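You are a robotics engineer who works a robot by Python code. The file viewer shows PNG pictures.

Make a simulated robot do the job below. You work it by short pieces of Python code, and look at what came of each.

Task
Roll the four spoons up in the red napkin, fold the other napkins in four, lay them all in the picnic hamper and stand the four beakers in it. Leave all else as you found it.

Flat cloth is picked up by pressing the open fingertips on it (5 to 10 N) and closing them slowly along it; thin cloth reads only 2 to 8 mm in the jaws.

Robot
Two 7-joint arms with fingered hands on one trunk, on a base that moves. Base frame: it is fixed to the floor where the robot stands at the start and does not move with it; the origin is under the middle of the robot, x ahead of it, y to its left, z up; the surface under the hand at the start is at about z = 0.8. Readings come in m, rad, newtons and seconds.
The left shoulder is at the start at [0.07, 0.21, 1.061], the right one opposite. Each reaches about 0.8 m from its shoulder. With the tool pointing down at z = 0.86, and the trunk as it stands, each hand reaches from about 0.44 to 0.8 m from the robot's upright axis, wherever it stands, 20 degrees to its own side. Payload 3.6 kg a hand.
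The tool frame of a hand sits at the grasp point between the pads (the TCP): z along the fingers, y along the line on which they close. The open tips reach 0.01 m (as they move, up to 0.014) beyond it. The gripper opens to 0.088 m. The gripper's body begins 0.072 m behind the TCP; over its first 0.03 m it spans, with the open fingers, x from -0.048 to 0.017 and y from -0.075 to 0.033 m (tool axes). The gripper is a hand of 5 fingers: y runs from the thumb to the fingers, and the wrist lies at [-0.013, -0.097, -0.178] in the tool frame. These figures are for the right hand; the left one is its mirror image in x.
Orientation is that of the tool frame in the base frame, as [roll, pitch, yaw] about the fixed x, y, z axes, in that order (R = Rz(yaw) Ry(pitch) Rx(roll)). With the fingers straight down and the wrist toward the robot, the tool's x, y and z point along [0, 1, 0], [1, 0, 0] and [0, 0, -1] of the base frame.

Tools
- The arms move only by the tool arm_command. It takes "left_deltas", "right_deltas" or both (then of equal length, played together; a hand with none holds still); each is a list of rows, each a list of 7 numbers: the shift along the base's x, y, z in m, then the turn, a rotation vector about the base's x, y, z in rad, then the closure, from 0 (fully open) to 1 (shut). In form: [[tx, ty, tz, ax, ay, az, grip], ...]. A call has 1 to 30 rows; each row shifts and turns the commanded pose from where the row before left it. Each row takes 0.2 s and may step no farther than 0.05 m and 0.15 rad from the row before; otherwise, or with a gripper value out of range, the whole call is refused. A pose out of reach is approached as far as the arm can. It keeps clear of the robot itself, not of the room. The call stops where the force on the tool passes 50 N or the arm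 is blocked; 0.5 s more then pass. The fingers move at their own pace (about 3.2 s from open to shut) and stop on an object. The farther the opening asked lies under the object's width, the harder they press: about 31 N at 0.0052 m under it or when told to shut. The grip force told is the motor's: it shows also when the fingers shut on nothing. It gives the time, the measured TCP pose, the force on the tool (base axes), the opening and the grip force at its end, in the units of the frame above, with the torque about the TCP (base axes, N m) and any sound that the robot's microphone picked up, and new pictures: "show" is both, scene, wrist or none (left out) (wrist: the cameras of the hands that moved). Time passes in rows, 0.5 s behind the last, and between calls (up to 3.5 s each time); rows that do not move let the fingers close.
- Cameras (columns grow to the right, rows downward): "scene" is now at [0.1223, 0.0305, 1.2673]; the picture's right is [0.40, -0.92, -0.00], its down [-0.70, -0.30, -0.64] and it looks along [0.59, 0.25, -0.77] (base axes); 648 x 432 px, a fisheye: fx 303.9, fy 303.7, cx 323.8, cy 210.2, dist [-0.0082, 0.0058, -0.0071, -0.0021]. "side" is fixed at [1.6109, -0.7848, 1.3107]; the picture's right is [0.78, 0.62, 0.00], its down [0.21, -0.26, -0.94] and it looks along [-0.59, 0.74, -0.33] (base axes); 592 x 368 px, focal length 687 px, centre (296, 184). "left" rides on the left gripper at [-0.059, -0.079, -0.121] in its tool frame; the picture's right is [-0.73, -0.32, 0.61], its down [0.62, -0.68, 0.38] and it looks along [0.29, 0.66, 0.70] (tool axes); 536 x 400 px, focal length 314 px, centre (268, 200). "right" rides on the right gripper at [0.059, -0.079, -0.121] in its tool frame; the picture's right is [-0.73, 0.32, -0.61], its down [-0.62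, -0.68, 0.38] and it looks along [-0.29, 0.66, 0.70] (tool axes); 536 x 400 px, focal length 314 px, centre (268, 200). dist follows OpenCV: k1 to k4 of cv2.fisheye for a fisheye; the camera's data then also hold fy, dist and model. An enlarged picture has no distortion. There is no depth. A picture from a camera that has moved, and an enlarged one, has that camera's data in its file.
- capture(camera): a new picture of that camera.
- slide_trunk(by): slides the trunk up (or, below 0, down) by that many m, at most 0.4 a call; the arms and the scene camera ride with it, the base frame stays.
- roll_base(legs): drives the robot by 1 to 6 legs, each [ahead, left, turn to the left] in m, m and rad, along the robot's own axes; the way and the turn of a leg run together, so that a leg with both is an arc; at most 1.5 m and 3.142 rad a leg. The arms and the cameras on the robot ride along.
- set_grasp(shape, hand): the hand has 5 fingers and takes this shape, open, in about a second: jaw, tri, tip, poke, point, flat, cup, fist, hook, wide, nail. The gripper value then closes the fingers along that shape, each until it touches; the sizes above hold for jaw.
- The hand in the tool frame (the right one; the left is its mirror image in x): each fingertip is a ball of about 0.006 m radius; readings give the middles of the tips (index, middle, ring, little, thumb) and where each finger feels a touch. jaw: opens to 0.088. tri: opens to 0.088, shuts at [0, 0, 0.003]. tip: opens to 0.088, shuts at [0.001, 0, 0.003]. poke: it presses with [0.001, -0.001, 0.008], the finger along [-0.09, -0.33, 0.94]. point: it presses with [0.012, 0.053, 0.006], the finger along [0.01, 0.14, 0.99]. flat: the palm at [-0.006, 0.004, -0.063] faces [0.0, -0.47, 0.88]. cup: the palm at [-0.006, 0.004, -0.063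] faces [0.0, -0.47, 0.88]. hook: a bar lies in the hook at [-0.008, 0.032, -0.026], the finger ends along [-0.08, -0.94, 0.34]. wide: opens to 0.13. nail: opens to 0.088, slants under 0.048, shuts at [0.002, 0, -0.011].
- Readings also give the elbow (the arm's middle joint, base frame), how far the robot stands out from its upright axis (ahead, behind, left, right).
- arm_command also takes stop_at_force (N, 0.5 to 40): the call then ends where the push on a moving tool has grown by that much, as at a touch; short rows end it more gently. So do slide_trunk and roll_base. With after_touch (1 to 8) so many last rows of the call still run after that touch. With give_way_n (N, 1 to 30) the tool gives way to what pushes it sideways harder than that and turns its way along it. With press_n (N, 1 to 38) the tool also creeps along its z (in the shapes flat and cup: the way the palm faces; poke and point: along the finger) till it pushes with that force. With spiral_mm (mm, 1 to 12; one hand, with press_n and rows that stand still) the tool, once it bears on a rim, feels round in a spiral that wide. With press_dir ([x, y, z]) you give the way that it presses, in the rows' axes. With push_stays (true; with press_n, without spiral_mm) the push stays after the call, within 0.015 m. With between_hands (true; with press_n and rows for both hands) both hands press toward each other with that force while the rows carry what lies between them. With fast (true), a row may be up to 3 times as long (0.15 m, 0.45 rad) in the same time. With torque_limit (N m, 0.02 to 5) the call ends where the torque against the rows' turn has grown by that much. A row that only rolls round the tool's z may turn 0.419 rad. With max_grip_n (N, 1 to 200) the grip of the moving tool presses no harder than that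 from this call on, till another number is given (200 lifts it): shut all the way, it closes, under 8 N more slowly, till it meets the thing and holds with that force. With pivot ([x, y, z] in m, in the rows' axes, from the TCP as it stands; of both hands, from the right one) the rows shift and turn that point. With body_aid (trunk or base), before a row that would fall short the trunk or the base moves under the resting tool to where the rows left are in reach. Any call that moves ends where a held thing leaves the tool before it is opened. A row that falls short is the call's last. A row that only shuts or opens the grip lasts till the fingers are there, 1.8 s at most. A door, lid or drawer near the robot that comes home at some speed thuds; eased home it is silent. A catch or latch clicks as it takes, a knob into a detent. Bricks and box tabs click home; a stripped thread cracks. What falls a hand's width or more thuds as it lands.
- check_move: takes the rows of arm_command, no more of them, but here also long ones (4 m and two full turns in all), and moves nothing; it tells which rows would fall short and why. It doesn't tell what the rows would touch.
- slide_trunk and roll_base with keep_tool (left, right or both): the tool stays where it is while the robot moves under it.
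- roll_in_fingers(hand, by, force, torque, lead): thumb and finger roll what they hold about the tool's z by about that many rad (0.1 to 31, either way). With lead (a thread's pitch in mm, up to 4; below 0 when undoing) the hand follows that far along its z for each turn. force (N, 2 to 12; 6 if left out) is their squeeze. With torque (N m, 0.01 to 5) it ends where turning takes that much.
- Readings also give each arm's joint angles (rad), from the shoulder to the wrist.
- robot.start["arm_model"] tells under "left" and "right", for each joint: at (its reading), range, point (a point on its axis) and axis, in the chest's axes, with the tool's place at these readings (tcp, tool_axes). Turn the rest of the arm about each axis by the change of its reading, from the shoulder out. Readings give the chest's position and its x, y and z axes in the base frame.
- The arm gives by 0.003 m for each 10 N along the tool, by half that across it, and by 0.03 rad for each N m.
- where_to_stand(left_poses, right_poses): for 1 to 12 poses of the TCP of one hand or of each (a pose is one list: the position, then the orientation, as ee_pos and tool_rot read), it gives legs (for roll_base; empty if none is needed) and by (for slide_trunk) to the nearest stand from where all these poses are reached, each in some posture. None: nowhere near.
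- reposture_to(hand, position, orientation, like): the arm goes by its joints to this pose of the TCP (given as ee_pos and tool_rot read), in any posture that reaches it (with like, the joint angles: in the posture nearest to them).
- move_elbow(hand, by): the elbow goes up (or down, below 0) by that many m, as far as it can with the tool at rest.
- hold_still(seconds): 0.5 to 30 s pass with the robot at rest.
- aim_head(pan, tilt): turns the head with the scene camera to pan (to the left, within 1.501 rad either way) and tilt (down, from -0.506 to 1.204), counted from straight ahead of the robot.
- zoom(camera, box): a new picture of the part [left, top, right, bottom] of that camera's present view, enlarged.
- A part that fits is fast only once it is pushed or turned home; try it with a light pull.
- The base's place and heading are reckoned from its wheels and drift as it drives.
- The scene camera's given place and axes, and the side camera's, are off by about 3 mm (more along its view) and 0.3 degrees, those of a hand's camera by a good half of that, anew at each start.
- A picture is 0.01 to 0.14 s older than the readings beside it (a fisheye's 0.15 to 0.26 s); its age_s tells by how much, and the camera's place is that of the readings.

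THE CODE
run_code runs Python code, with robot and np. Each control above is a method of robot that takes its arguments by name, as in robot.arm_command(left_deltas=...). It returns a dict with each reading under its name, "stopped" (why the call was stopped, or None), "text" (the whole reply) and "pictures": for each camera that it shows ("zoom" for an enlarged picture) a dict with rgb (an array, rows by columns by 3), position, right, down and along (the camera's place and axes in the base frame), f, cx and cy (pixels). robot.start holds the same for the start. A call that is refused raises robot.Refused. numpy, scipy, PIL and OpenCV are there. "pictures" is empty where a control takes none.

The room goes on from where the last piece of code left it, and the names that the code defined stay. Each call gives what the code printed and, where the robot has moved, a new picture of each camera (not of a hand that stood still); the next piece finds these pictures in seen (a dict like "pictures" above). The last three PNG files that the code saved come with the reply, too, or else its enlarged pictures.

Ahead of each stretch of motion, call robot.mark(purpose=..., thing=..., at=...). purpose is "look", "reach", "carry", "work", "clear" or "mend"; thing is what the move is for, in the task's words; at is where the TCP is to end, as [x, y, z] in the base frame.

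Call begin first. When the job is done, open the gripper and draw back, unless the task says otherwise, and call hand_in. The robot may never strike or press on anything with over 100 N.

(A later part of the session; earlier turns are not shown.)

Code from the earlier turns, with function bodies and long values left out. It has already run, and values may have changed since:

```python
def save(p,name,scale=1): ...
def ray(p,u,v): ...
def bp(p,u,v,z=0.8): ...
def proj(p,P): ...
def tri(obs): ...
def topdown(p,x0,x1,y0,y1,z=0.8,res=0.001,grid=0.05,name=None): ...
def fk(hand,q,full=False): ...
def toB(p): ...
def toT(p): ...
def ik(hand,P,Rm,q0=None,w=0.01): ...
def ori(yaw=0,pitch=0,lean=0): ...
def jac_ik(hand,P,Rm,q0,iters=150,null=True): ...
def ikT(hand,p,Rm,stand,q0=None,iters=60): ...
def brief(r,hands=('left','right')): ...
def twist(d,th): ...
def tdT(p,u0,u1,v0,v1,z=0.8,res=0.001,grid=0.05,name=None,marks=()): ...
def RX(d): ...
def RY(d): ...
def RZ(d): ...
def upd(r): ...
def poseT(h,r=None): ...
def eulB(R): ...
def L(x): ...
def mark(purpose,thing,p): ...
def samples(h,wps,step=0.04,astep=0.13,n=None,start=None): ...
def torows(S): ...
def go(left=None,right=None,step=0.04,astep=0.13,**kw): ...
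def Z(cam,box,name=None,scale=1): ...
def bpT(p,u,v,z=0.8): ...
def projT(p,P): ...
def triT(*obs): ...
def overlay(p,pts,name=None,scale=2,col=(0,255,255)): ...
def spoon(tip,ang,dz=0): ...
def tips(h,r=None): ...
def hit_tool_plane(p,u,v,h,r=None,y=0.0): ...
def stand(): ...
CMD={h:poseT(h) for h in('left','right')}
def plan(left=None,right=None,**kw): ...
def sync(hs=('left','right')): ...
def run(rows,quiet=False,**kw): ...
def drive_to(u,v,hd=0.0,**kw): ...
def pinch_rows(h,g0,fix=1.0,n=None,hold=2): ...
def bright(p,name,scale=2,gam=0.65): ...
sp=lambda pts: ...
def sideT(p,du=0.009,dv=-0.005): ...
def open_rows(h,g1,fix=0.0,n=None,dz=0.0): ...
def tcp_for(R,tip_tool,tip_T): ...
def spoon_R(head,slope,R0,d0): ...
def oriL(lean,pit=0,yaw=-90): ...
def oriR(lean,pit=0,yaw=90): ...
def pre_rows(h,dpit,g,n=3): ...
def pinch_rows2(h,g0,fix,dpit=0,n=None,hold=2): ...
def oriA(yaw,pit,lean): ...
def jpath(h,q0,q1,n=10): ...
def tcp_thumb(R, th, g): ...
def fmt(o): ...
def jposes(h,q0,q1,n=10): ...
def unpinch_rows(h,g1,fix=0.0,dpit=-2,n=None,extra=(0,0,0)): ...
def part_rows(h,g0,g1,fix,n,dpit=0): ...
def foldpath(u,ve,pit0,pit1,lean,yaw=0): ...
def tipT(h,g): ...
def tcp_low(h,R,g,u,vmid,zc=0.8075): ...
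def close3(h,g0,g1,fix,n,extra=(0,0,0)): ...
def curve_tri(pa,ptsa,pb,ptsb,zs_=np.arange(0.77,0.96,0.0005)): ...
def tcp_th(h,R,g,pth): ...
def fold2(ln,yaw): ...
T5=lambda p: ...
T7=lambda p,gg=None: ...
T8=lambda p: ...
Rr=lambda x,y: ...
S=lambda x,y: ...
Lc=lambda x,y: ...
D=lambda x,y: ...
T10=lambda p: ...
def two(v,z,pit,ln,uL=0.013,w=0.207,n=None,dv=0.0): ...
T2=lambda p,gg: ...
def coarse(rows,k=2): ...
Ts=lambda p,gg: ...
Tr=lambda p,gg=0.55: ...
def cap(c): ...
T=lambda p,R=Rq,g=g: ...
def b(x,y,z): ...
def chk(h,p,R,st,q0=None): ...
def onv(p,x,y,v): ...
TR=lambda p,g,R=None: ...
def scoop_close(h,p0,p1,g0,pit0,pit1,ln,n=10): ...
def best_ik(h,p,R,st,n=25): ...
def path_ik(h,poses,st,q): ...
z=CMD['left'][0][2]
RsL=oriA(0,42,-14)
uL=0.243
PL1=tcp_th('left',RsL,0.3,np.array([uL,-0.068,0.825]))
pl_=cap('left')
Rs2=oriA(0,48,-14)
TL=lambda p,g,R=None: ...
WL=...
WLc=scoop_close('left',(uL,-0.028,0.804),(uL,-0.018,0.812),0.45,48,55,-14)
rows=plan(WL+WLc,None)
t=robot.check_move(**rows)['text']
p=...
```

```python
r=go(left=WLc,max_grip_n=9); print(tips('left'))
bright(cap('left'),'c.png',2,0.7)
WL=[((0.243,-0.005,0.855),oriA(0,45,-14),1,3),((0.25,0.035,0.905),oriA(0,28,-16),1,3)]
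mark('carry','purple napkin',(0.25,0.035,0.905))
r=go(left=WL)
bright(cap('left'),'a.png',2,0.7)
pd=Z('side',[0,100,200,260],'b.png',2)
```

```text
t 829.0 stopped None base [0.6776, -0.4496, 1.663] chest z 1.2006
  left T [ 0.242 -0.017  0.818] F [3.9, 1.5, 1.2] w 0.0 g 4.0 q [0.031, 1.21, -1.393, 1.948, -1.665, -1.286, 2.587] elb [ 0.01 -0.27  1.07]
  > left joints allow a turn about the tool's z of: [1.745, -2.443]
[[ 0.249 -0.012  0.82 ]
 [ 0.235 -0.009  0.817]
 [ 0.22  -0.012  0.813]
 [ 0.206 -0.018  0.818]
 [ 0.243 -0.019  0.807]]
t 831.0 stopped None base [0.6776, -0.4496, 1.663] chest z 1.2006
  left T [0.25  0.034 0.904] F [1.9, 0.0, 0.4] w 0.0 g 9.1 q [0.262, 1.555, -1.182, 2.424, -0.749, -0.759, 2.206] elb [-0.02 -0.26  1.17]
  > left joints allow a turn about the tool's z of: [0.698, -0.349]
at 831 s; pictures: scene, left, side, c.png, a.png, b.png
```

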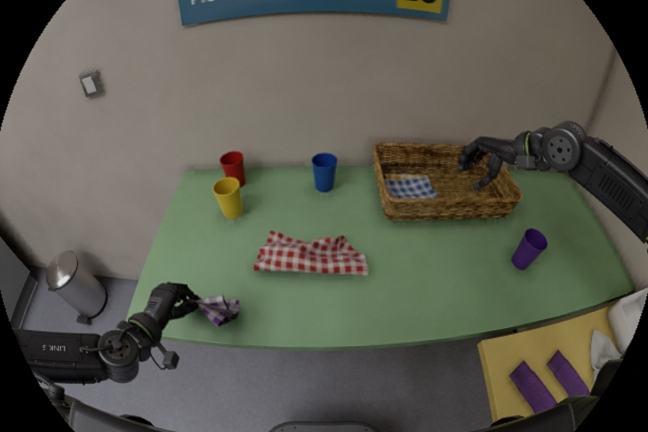

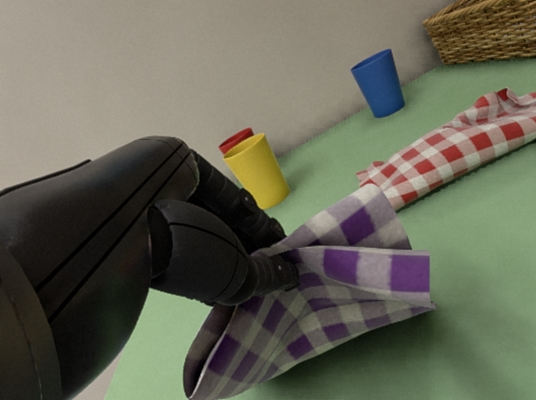

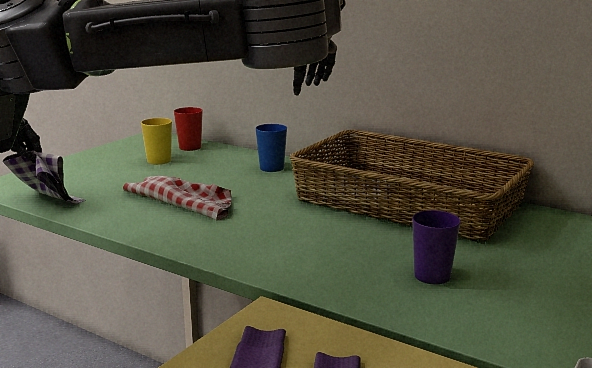

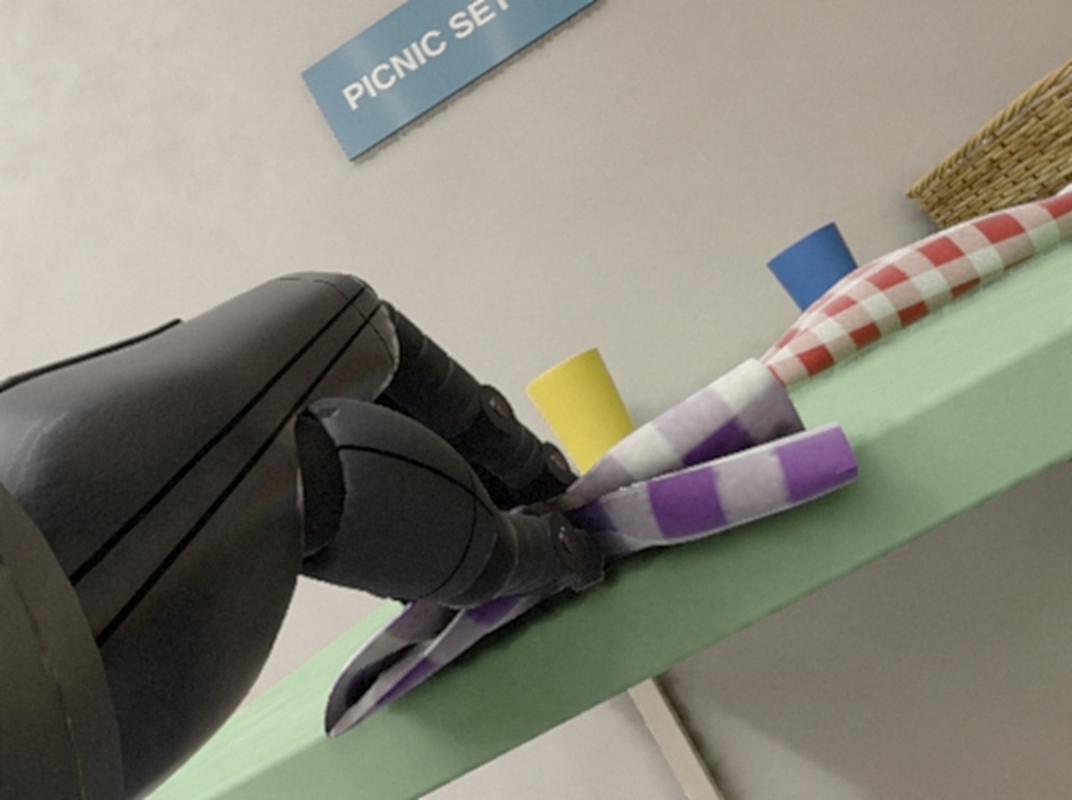

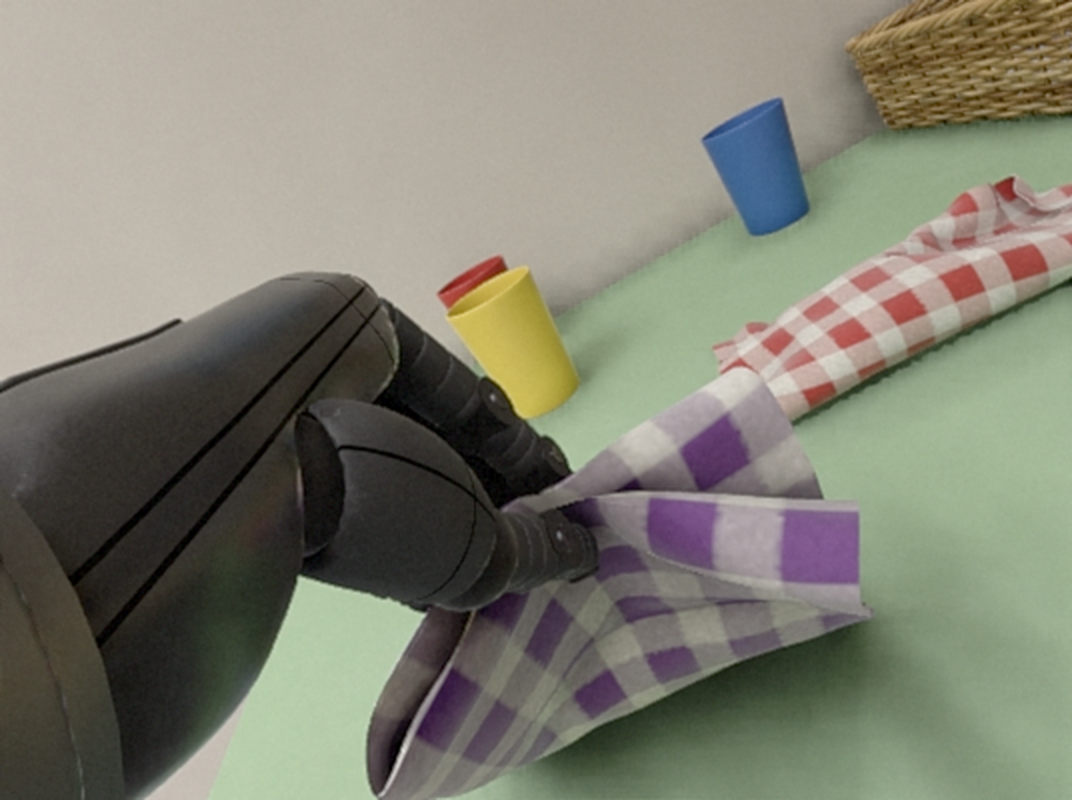

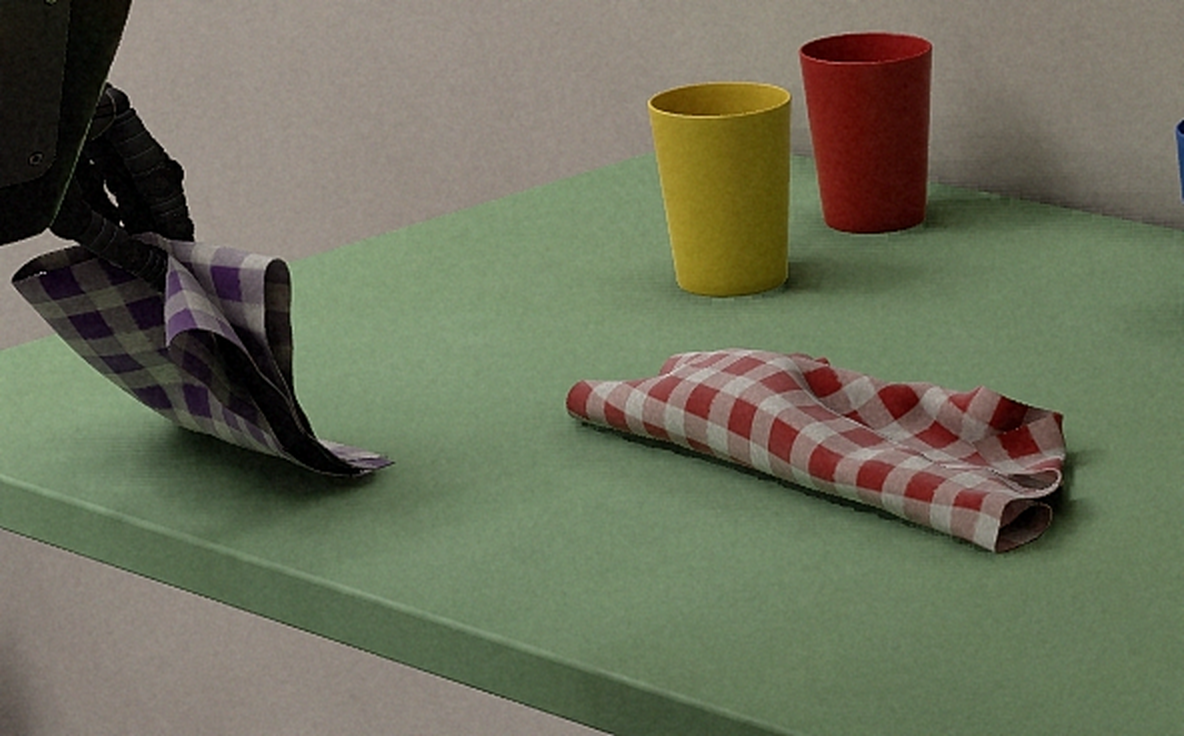

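```python
WL=[((0.29,0.085,0.965),oriA(0,2,-18),1,4),((0.42,0.11,1.005),oriA(4,-16,-22),1,5),((0.582,0.10,1.005),oriA(8,-26,-22),1,5)]
rows=plan(WL,None);t=robot.check_move(**rows)['text'];print(t[:500])
if t.startswith('every'):
    mark('carry','purple napkin',(0.77,0.28,1.005))
    r=go(left=WL)
    r=drive_to(0.686,-0.17); sync()
    ps=Z('scene',[290,160,430,300],'a.png',1.5)
    bright(cap('left'),'b.png',2,0.7)
```

```text
every row is in reach
left fingertips at the last pose, as now bent (base frame): [[0.722, 0.005, 1.0], [0.71, -0.001, 0.995], [0.697, -0.009, 0.995], [0.682, -0.009, 1.0], [0.72, -0.006, 1.003]]
t 835.2 stopped None base [0.6776, -0.4496, 1.663] chest z 1.2006
  left T [0.582 0.099 1.003] F [0.3, -1.3, -1.2] w 0.0 g 9.0 q [1.621, 0.335, -1.658, 1.843, 1.339, -1.203, 1.913] elb [0.22 0.02 1.21]
  > left joints allow a turn about the tool's z of: [2.443, -1.222]
t 837.9 stopped None base [0.8474, -0.255, 1.658] chest z 1.2006
  left T [0.773 0.277 1.004] F [-0.1, -1.6, -0.3] w 0.0 g 9.1 q [1.621, 0.333, -1.656, 1.841, 1.342, -1.204, 1.909] elb [0.41 0.2  1.21]
  right T [0.971 0.375 1.08 ] F [0.1, -0.1, -1.7] w 0.0346 g 0.1 q [1.951, 1.283, -1.915, 1.861, 1.688, -0.716, 0.26] elb [1.19 0.01 1.23]
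stand [ 0.693 -0.167 -0.275  1.201]
at 839 s; pictures: scene, right, left, side, a.png, b.png
```

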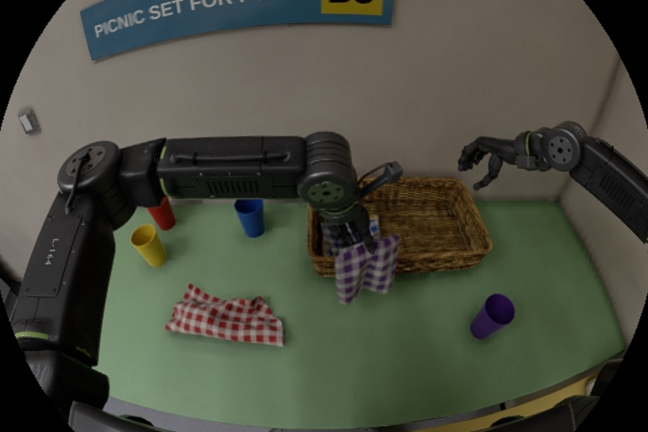

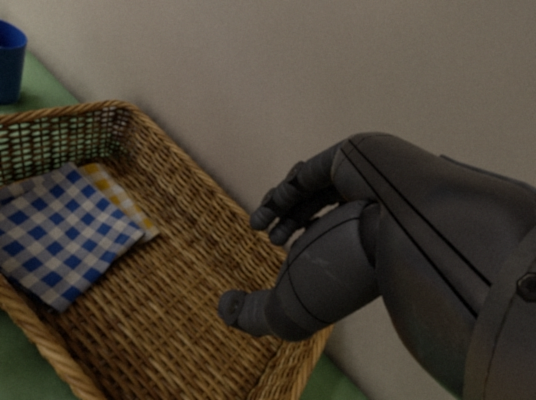

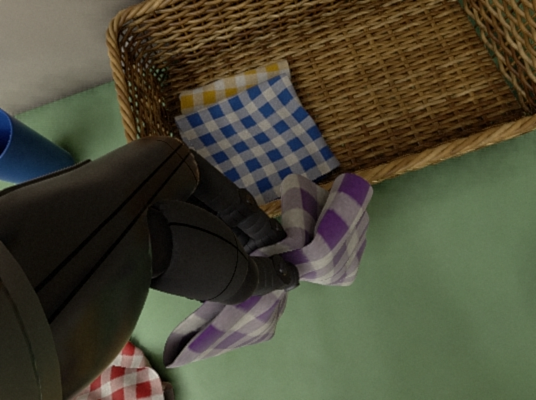

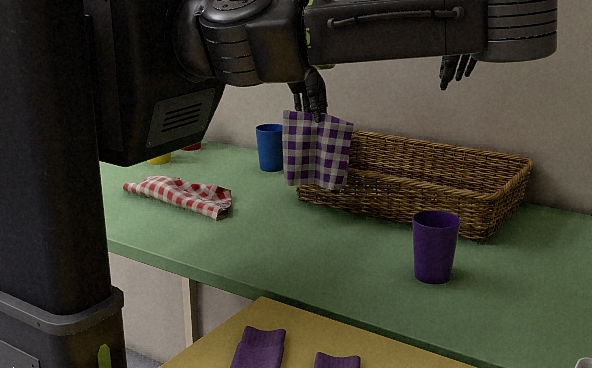

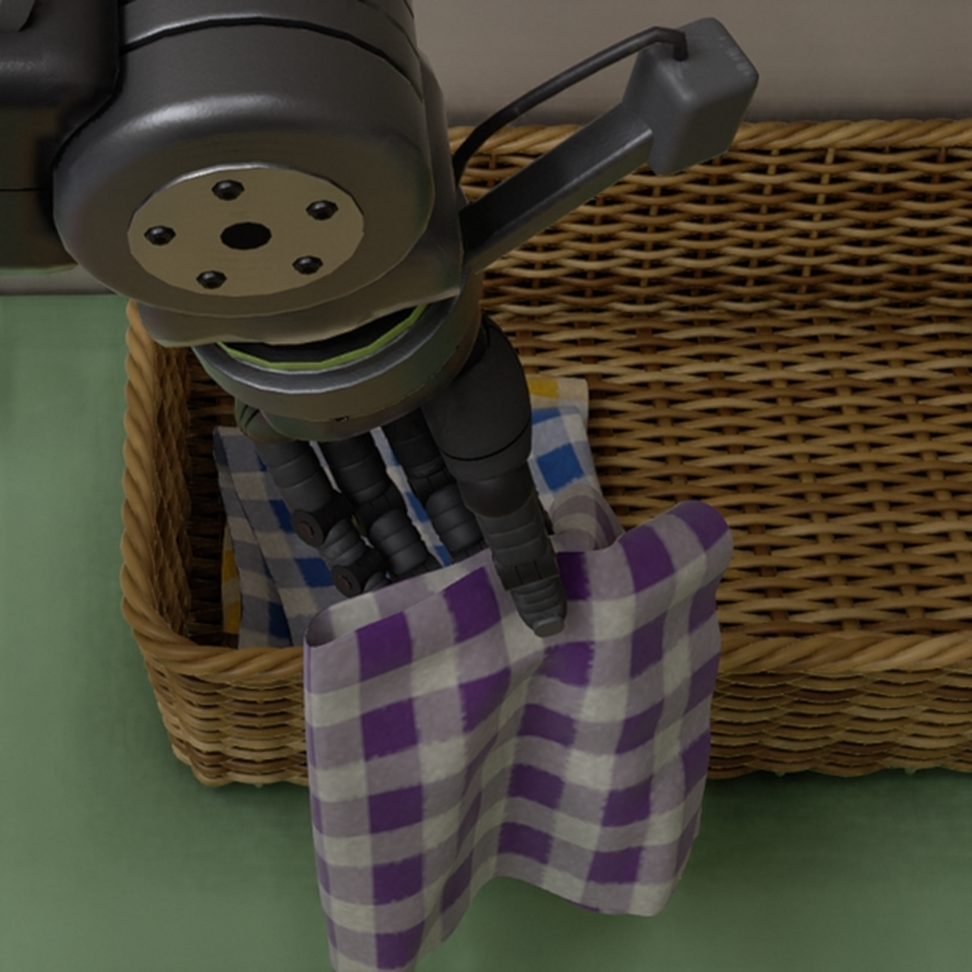

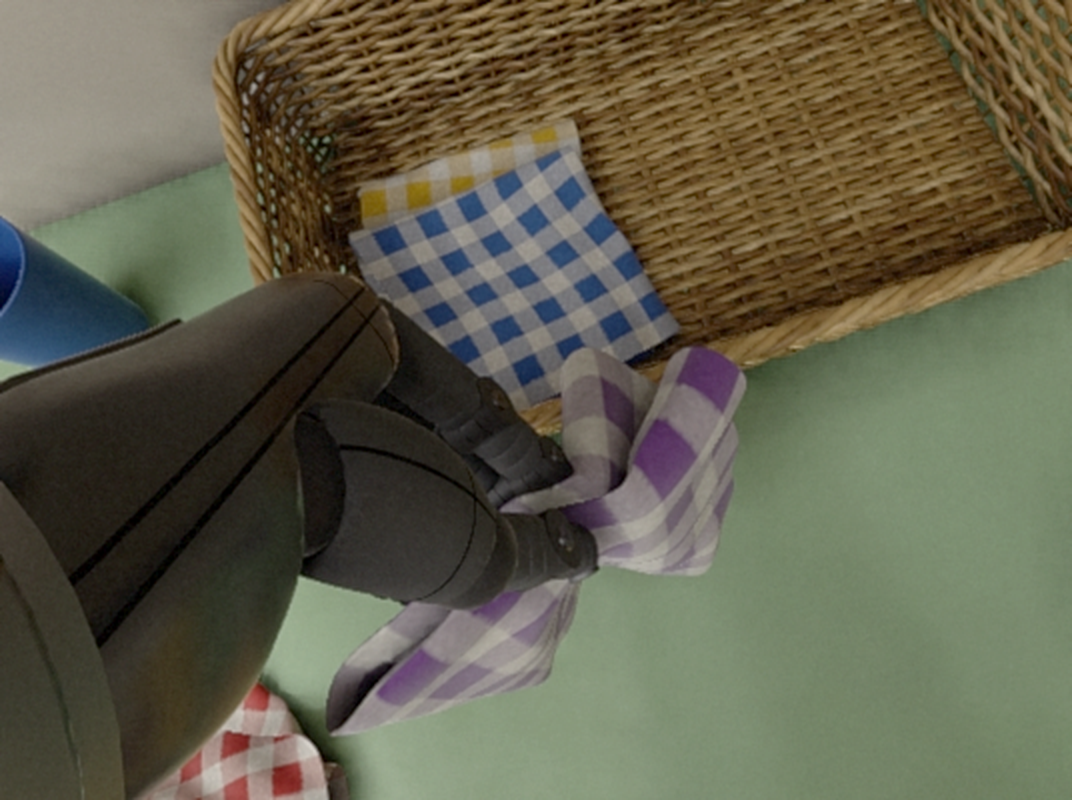

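```python
WL=[((0.772,0.285,0.965),oriA(-14,-6,-18),1,5)]
rows=plan(WL,None);t=robot.check_move(**rows)['text'];print(t[:500])
if t.startswith('every'):
    mark('carry','purple napkin',(0.772,0.285,0.965))
    r=go(left=WL)
    ps=Z('scene',[300,190,440,330],'a.png',1.5)
    bright(cap('left'),'b.png',2,0.7)
    Z('side',[250,100,390,230],'c.png',1.5)
```

```text
every row is in reach
left fingertips at the last pose, as now bent (base frame): [[0.896, 0.208, 0.962], [0.883, 0.208, 0.957], [0.868, 0.205, 0.957], [0.853, 0.209, 0.963], [0.889, 0.197, 0.962]]
t 840.3 stopped None base [0.8474, -0.255, 1.658] chest z 1.2006
  left T [0.772 0.285 0.965] F [0.6, -0.8, 0.8] w 0.0 g 8.8 q [1.583, 0.358, -1.777, 1.941, 0.953, -1.042, 1.67] elb [0.4 0.2 1.2]
  > left joints allow a turn about the tool's z of: [0.698, -1.745]
at 841 s; pictures: scene, left, side, a.png, b.png, c.png
```

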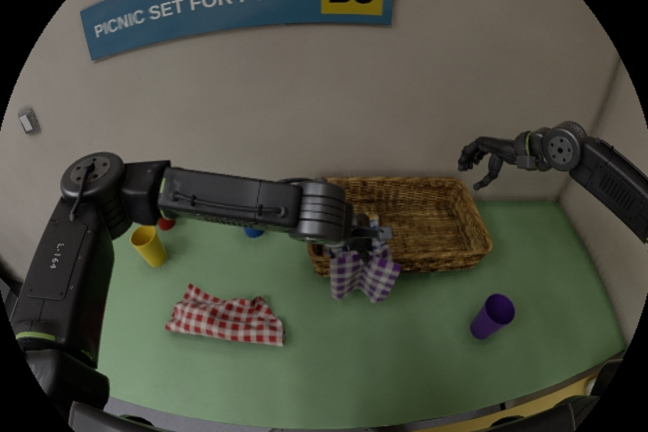

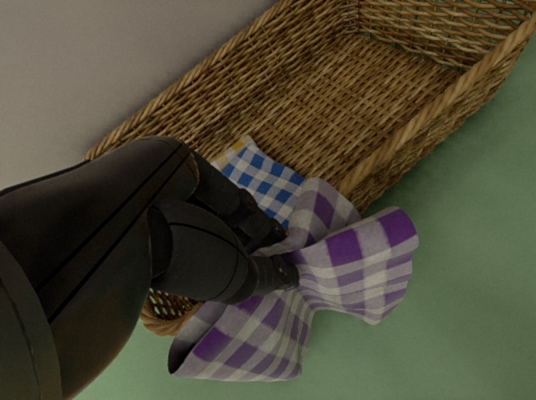

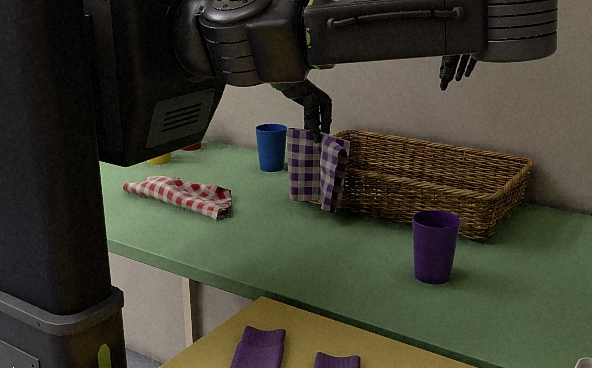

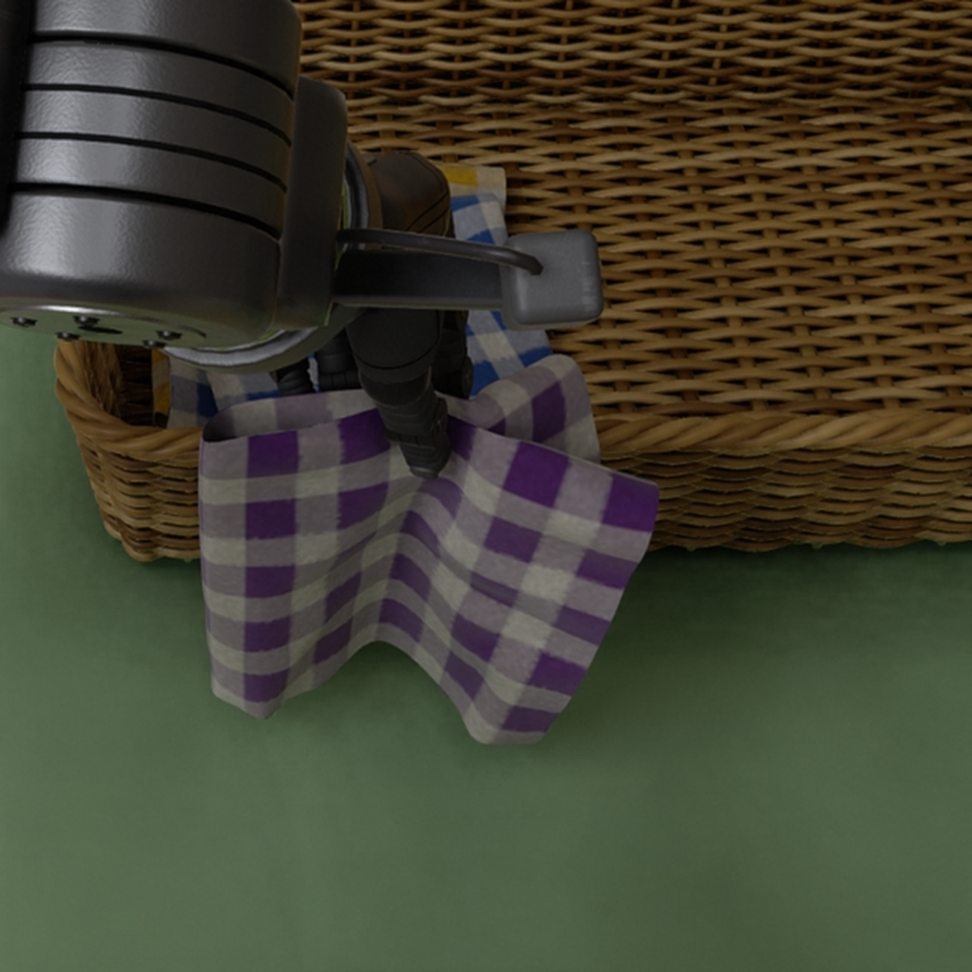

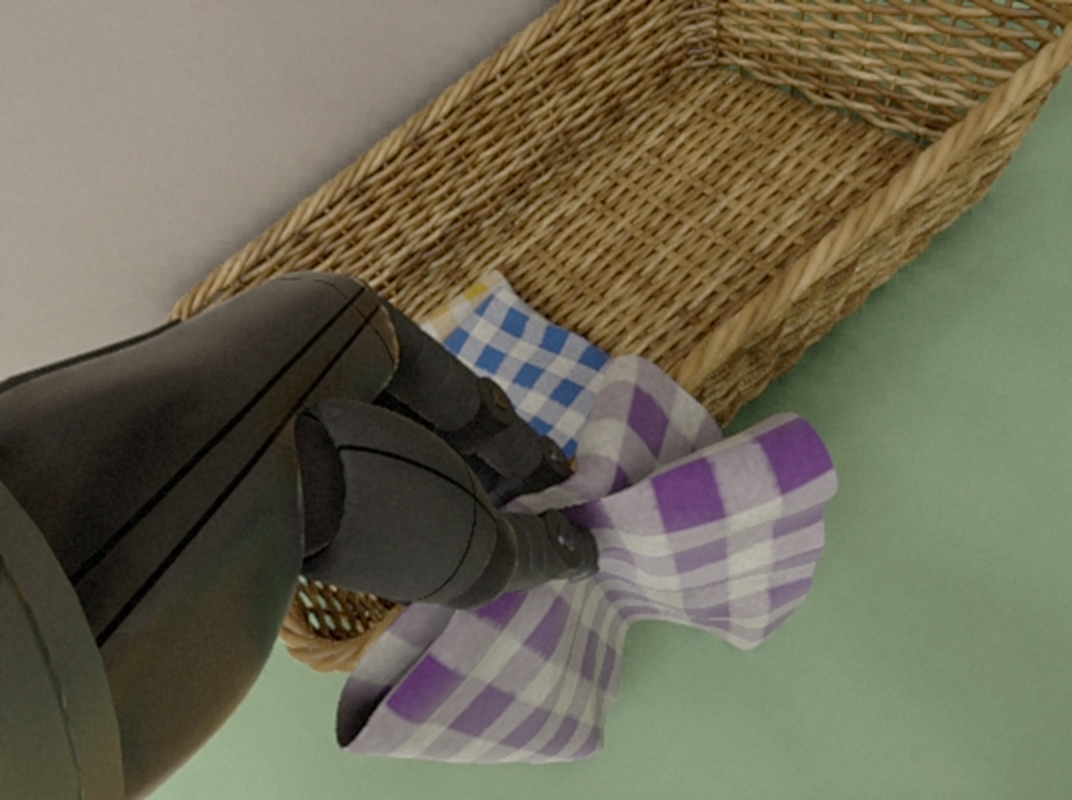

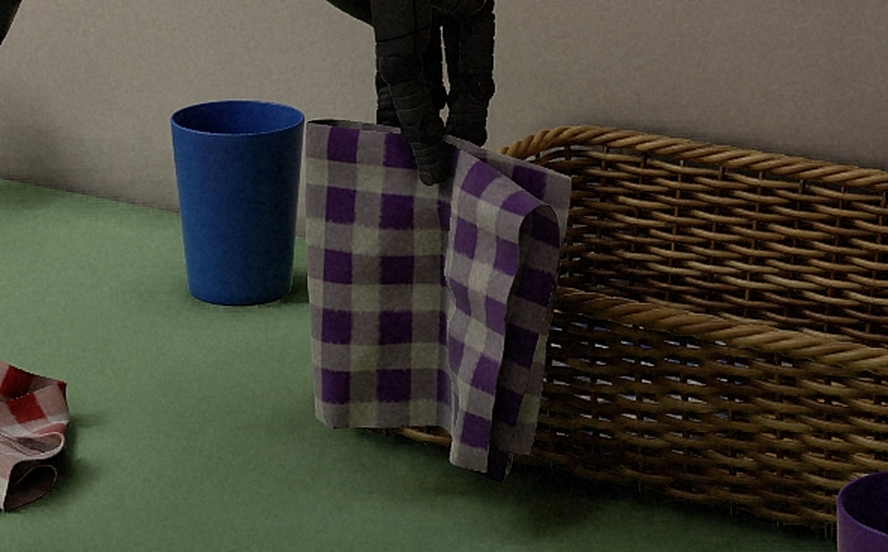

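```python
WL=[((0.772,0.325,0.962),oriA(-14,-10,-18),1,3),((0.772,0.362,0.952),oriA(-10,-22,-18),1,3)]
WL2=[((0.772,0.395,0.93),oriA(-5,-28,-17),1,3),((0.772,0.428,0.912),oriA(-1,-28,-16),1,3),((0.772,0.452,0.888),oriA(2,-26,-16),1,2),((0.772,0.462,0.86),oriA(2,-24,-16),1,3)]
rows=plan(WL+WL2,None);t=robot.check_move(**rows)['text'];print(t[:500])
mark('carry','purple napkin',(0.772,0.462,0.86))
r=go(left=WL)
ps=Z('scene',[300,170,440,310],'a.png',1.5)
bright(cap('left'),'b.png',2,0.7)
Z('right',[0,100,240,340],'c.png',1.5)
```

```text
left hand would fall short: row 17 (row 17: the arm is stretched; short by 0.007 m and 0.0 rad; the last pose is in reach with the trunk moved by -0.05 m; with body_aid the robot looks for a place from which the rows are in reach)
left fingertips at the last pose, as now bent (base frame): [[0.879, 0.383, 0.856], [0.866, 0.38, 0.851], [0.852, 0.373, 0.853], [0.837, 0.375, 0.859], [0.875, 0.372, 0.859]]
t 842.6 stopped None base [0.8474, -0.255, 1.658] chest z 1.2008
  left T [0.773 0.362 0.952] F [0.4, -1.4, -0.1] w 0.0 g 8.9 q [1.55, 0.211, -1.728, 1.388, 1.466, -1.042, 1.196] elb [0.45 0.21 1.19]
  > left joints allow a turn about the tool's z of: [1.571, -1.047]
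at 843 s; pictures: scene, left, side, a.png, b.png, c.png
```

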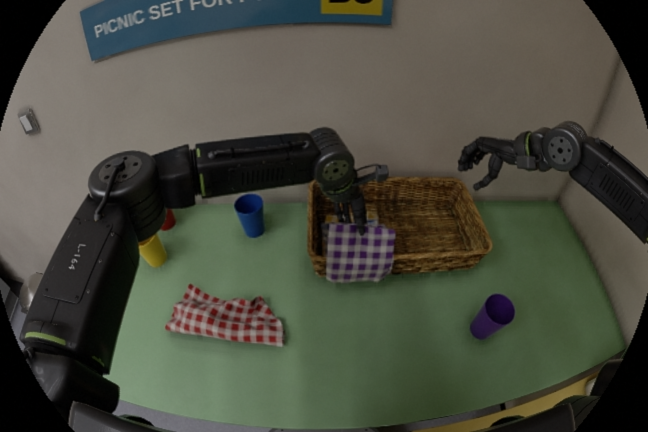

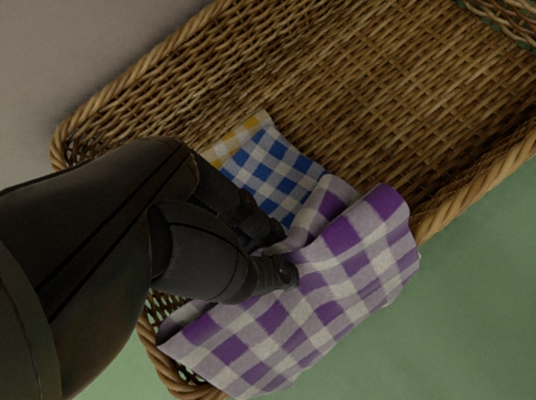

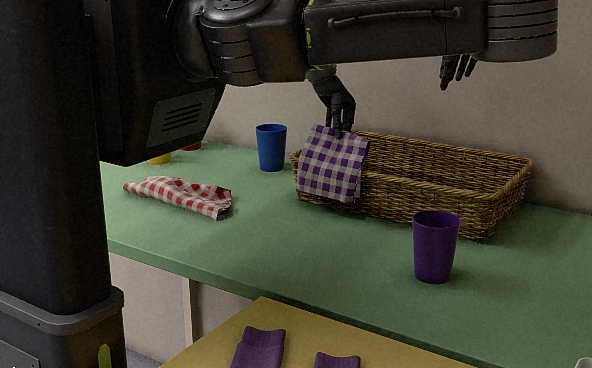

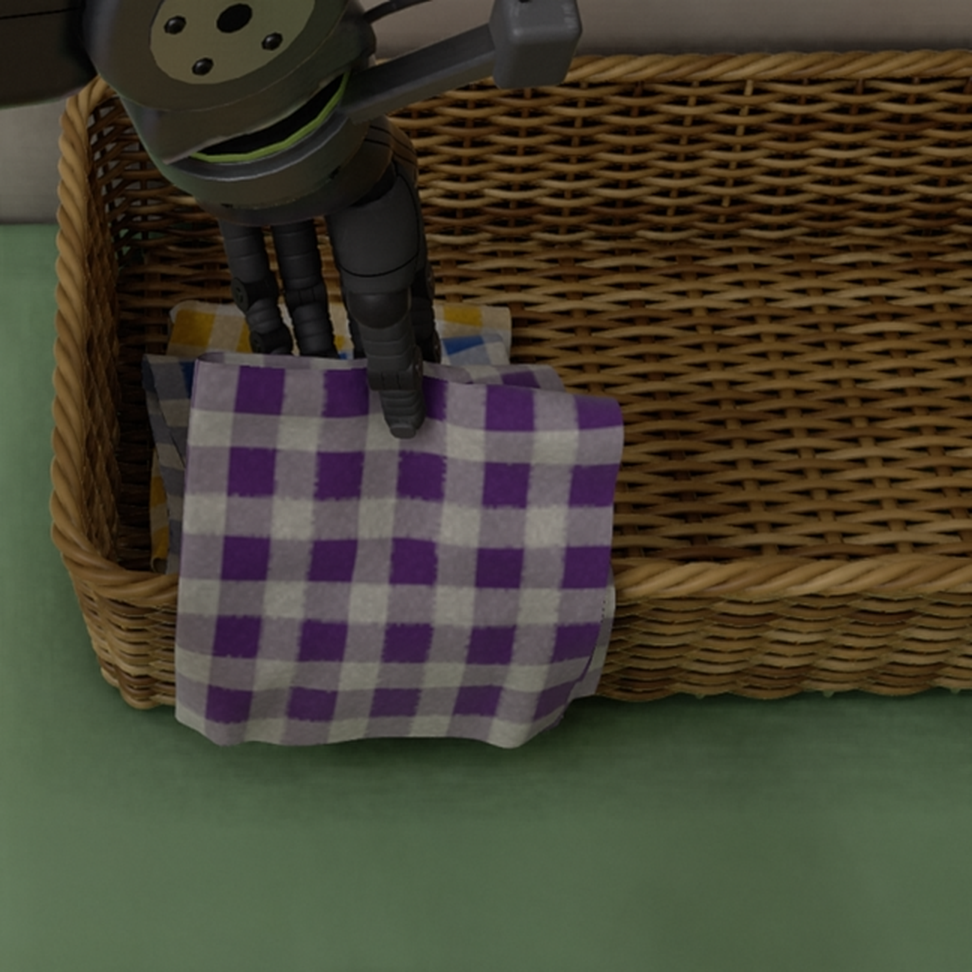

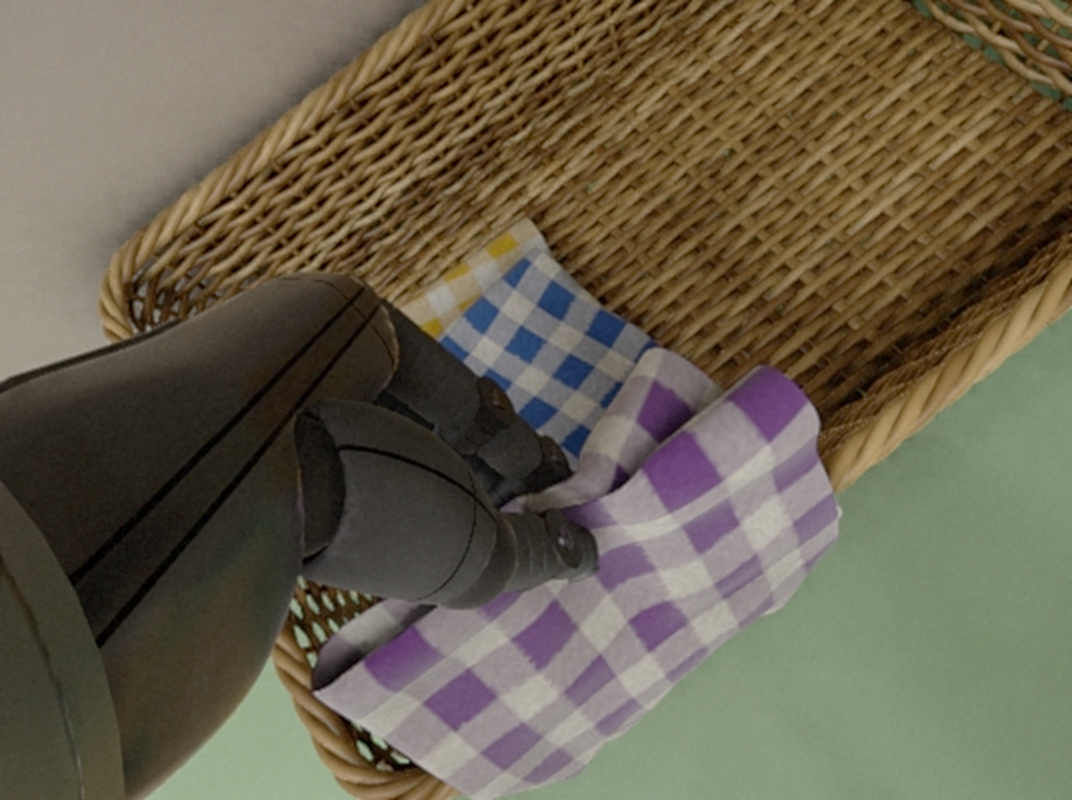

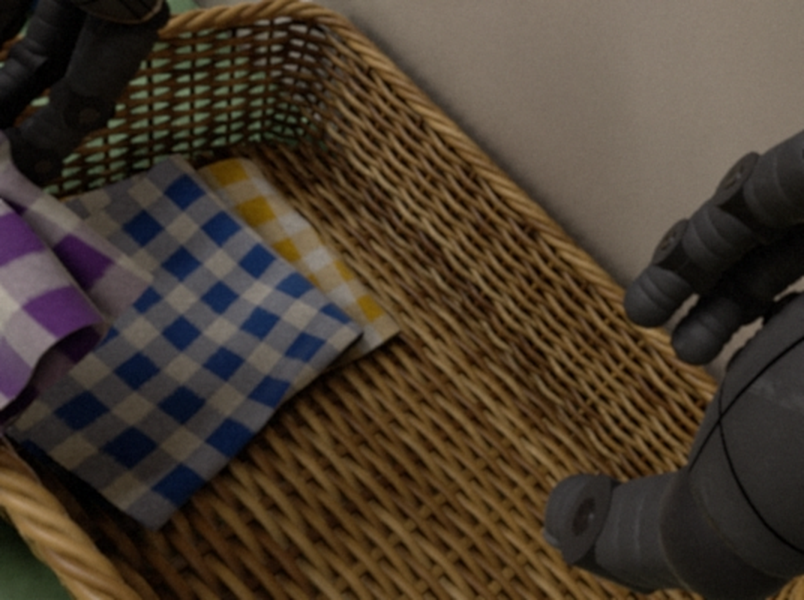

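```python
WL2=[((0.772,0.393,0.93),oriA(-9,-22,-18),1,3),((0.772,0.425,0.915),oriA(-8,-21,-18),1,3),((0.772,0.452,0.892),oriA(-5,-20,-18),1,2),((0.772,0.462,0.862),oriA(-2,-20,-18),1,3)]
rows=plan(WL2,None);t=robot.check_move(**rows)['text'];print(t[:400])
if t.startswith('every'):
    r=go(left=WL2)
    ps=Z('scene',[300,170,420,290],'a.png',1.5)
    bright(cap('left'),'b.png',2,0.7)
    Z('right',[0,130,200,330],'c.png',1.5)
```

```text
every row is in reach
left fingertips at the last pose, as now bent (base frame): [[0.879, 0.384, 0.858], [0.866, 0.381, 0.853], [0.852, 0.375, 0.854], [0.837, 0.378, 0.86], [0.875, 0.372, 0.86]]
t 846.9 stopped None base [0.8474, -0.255, 1.658] chest z 1.2008
  left T [0.773 0.462 0.862] F [0.2, -1.5, -0.1] w 0.0 g 8.7 q [1.321, -0.115, -1.656, 0.552, 1.503, -0.927, 0.796] elb [0.55 0.19 1.12]
  > left joints allow a turn about the tool's z of: [0.524, -0.175]
at 847 s; pictures: scene, left, side, a.png, b.png, c.png
```

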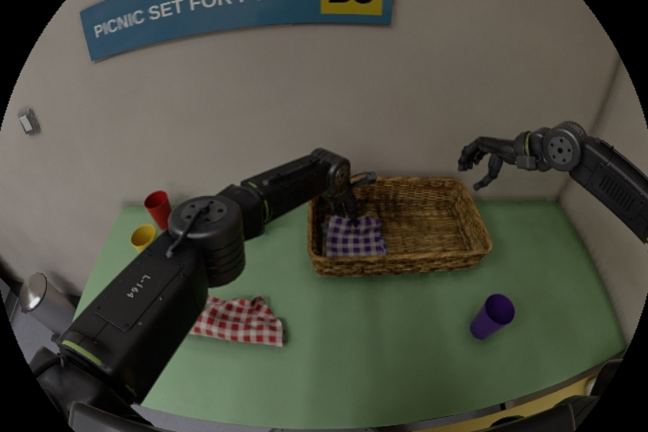

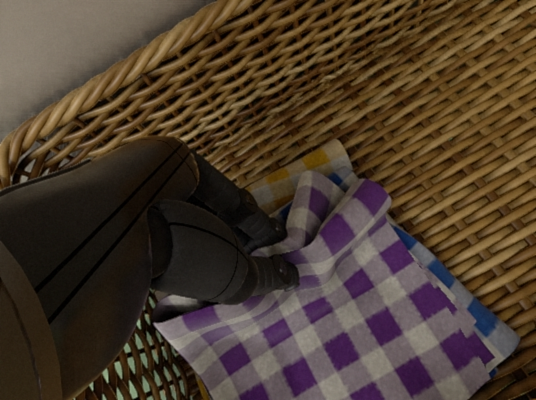

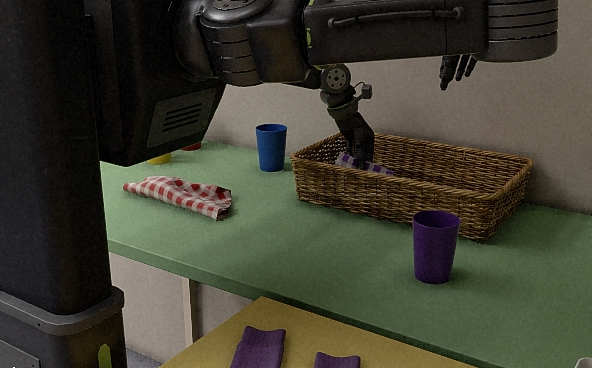

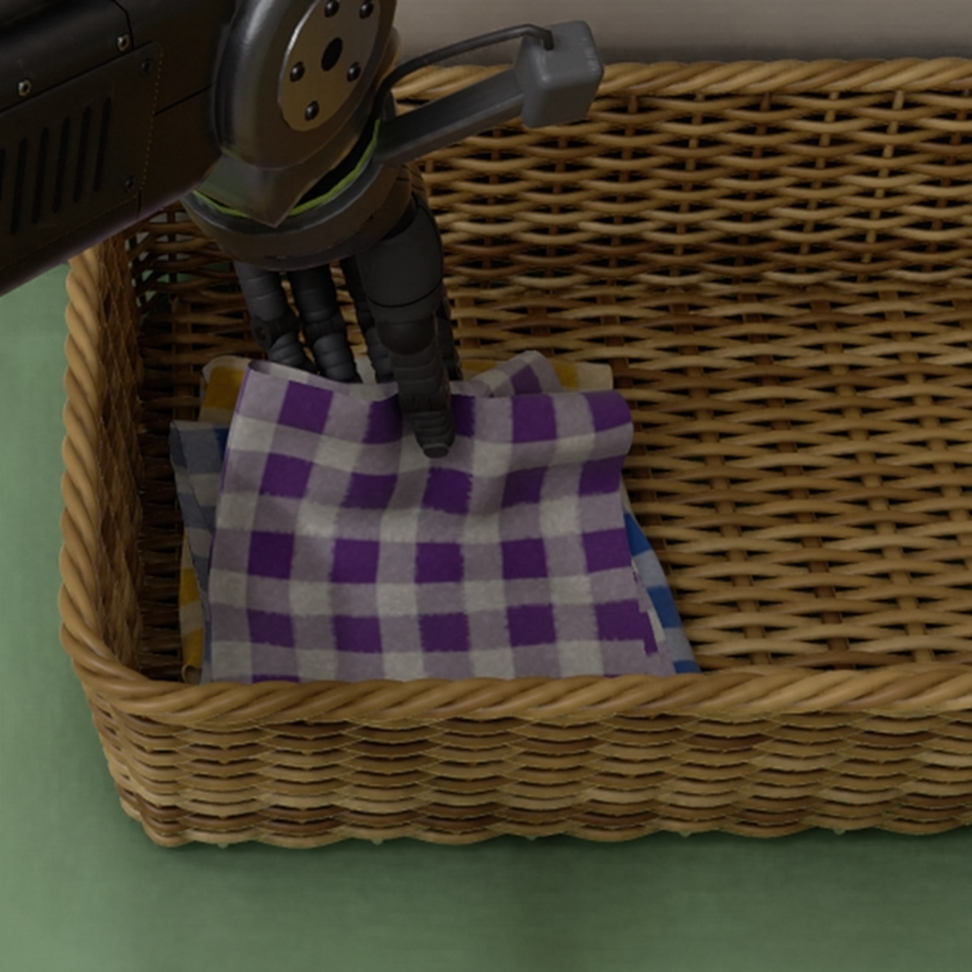

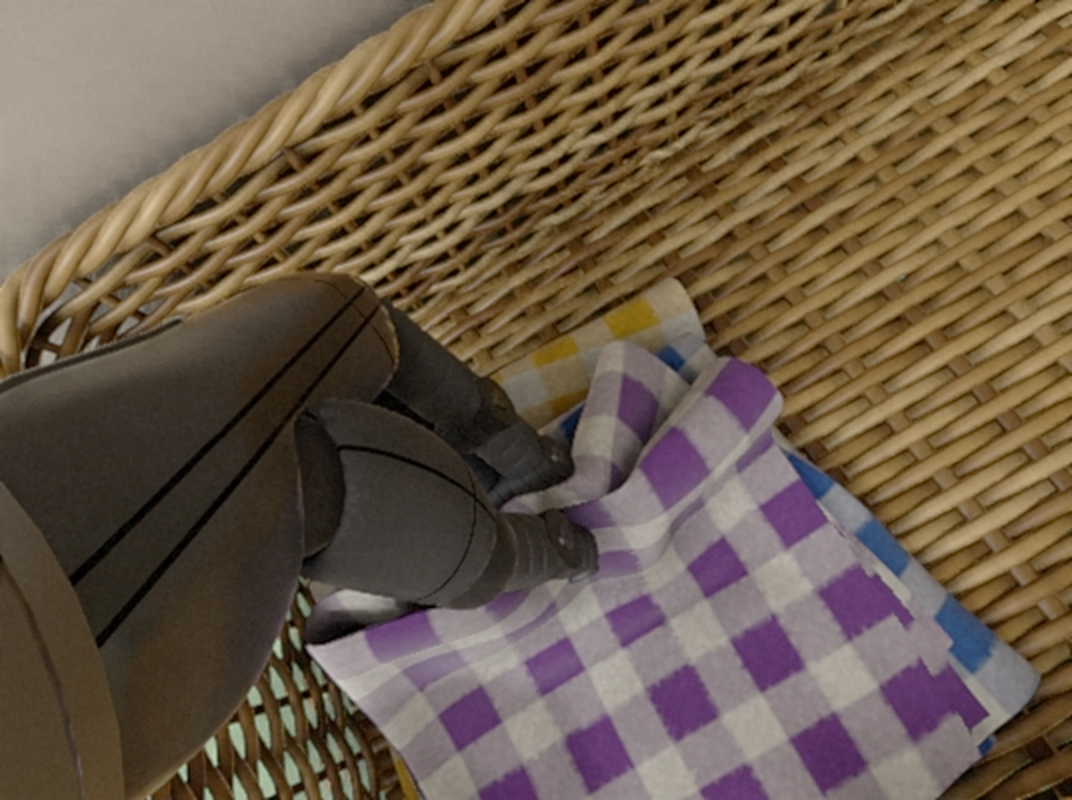

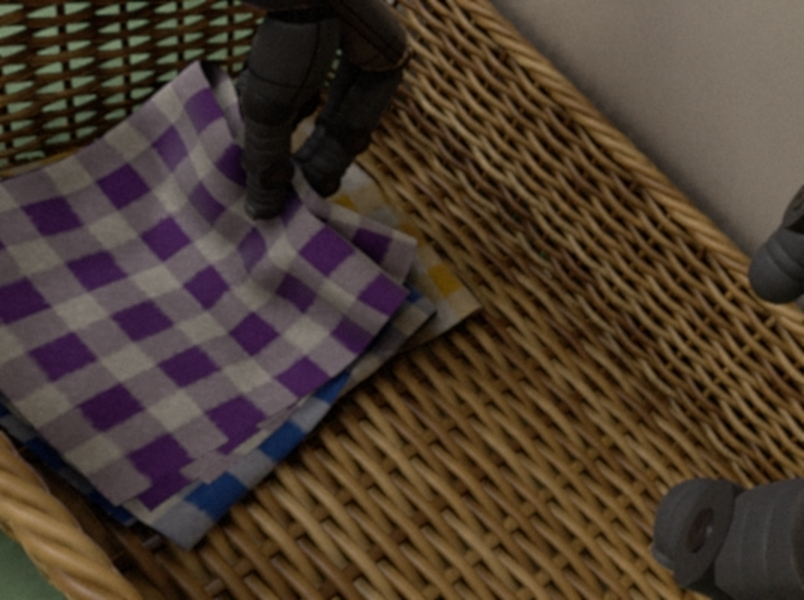

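```python
WL=[((0.772,0.464,0.859),oriA(-2,-19,-18),1,1),((0.772,0.466,0.861),oriA(-2,-18,-18),0.76,4),((0.772,0.489,0.866),oriA(-1,-5,-17),0.76,3),((0.765,0.485,0.92),oriA(0,0,-14),0.7,2),((0.66,0.40,0.985),oriA(-10,4,-10),0.5,4)]
rows=plan(WL,None);t=robot.check_move(**rows)['text'];print(t[:300])
if t.startswith('every'):
    mark('clear','purple napkin',(0.66,0.40,0.985))
    r=go(left=WL)
    ps=Z('scene',[300,170,420,290],'a.png',1.5)
    bright(cap('left'),'b.png',2,0.7)
    Z('right',[0,130,200,330],'c.png',1.5)
```

```text
every row is in reach
left fingertips at the last pose, as now bent (base frame): [[0.773, 0.312, 0.982], [0.76, 0.313, 0.978], [0.745, 0.31, 0.98], [0.731, 0.311, 0.988], [0.767, 0.302, 0.98]]
t 851.0 stopped None base [0.8474, -0.255, 1.658] chest z 1.1999
  left T [0.661 0.401 0.985] F [1.2, -1.1, 0.4] w 0.0421 g 0.0 q [1.536, 0.585, -1.677, 1.801, 0.883, -1.014, 1.318] elb [0.34 0.17 1.19]
  > left joints allow a turn about the tool's z of: [0.698, -1.745]
at 851 s; pictures: scene, left, side, a.png, b.png, c.png
```

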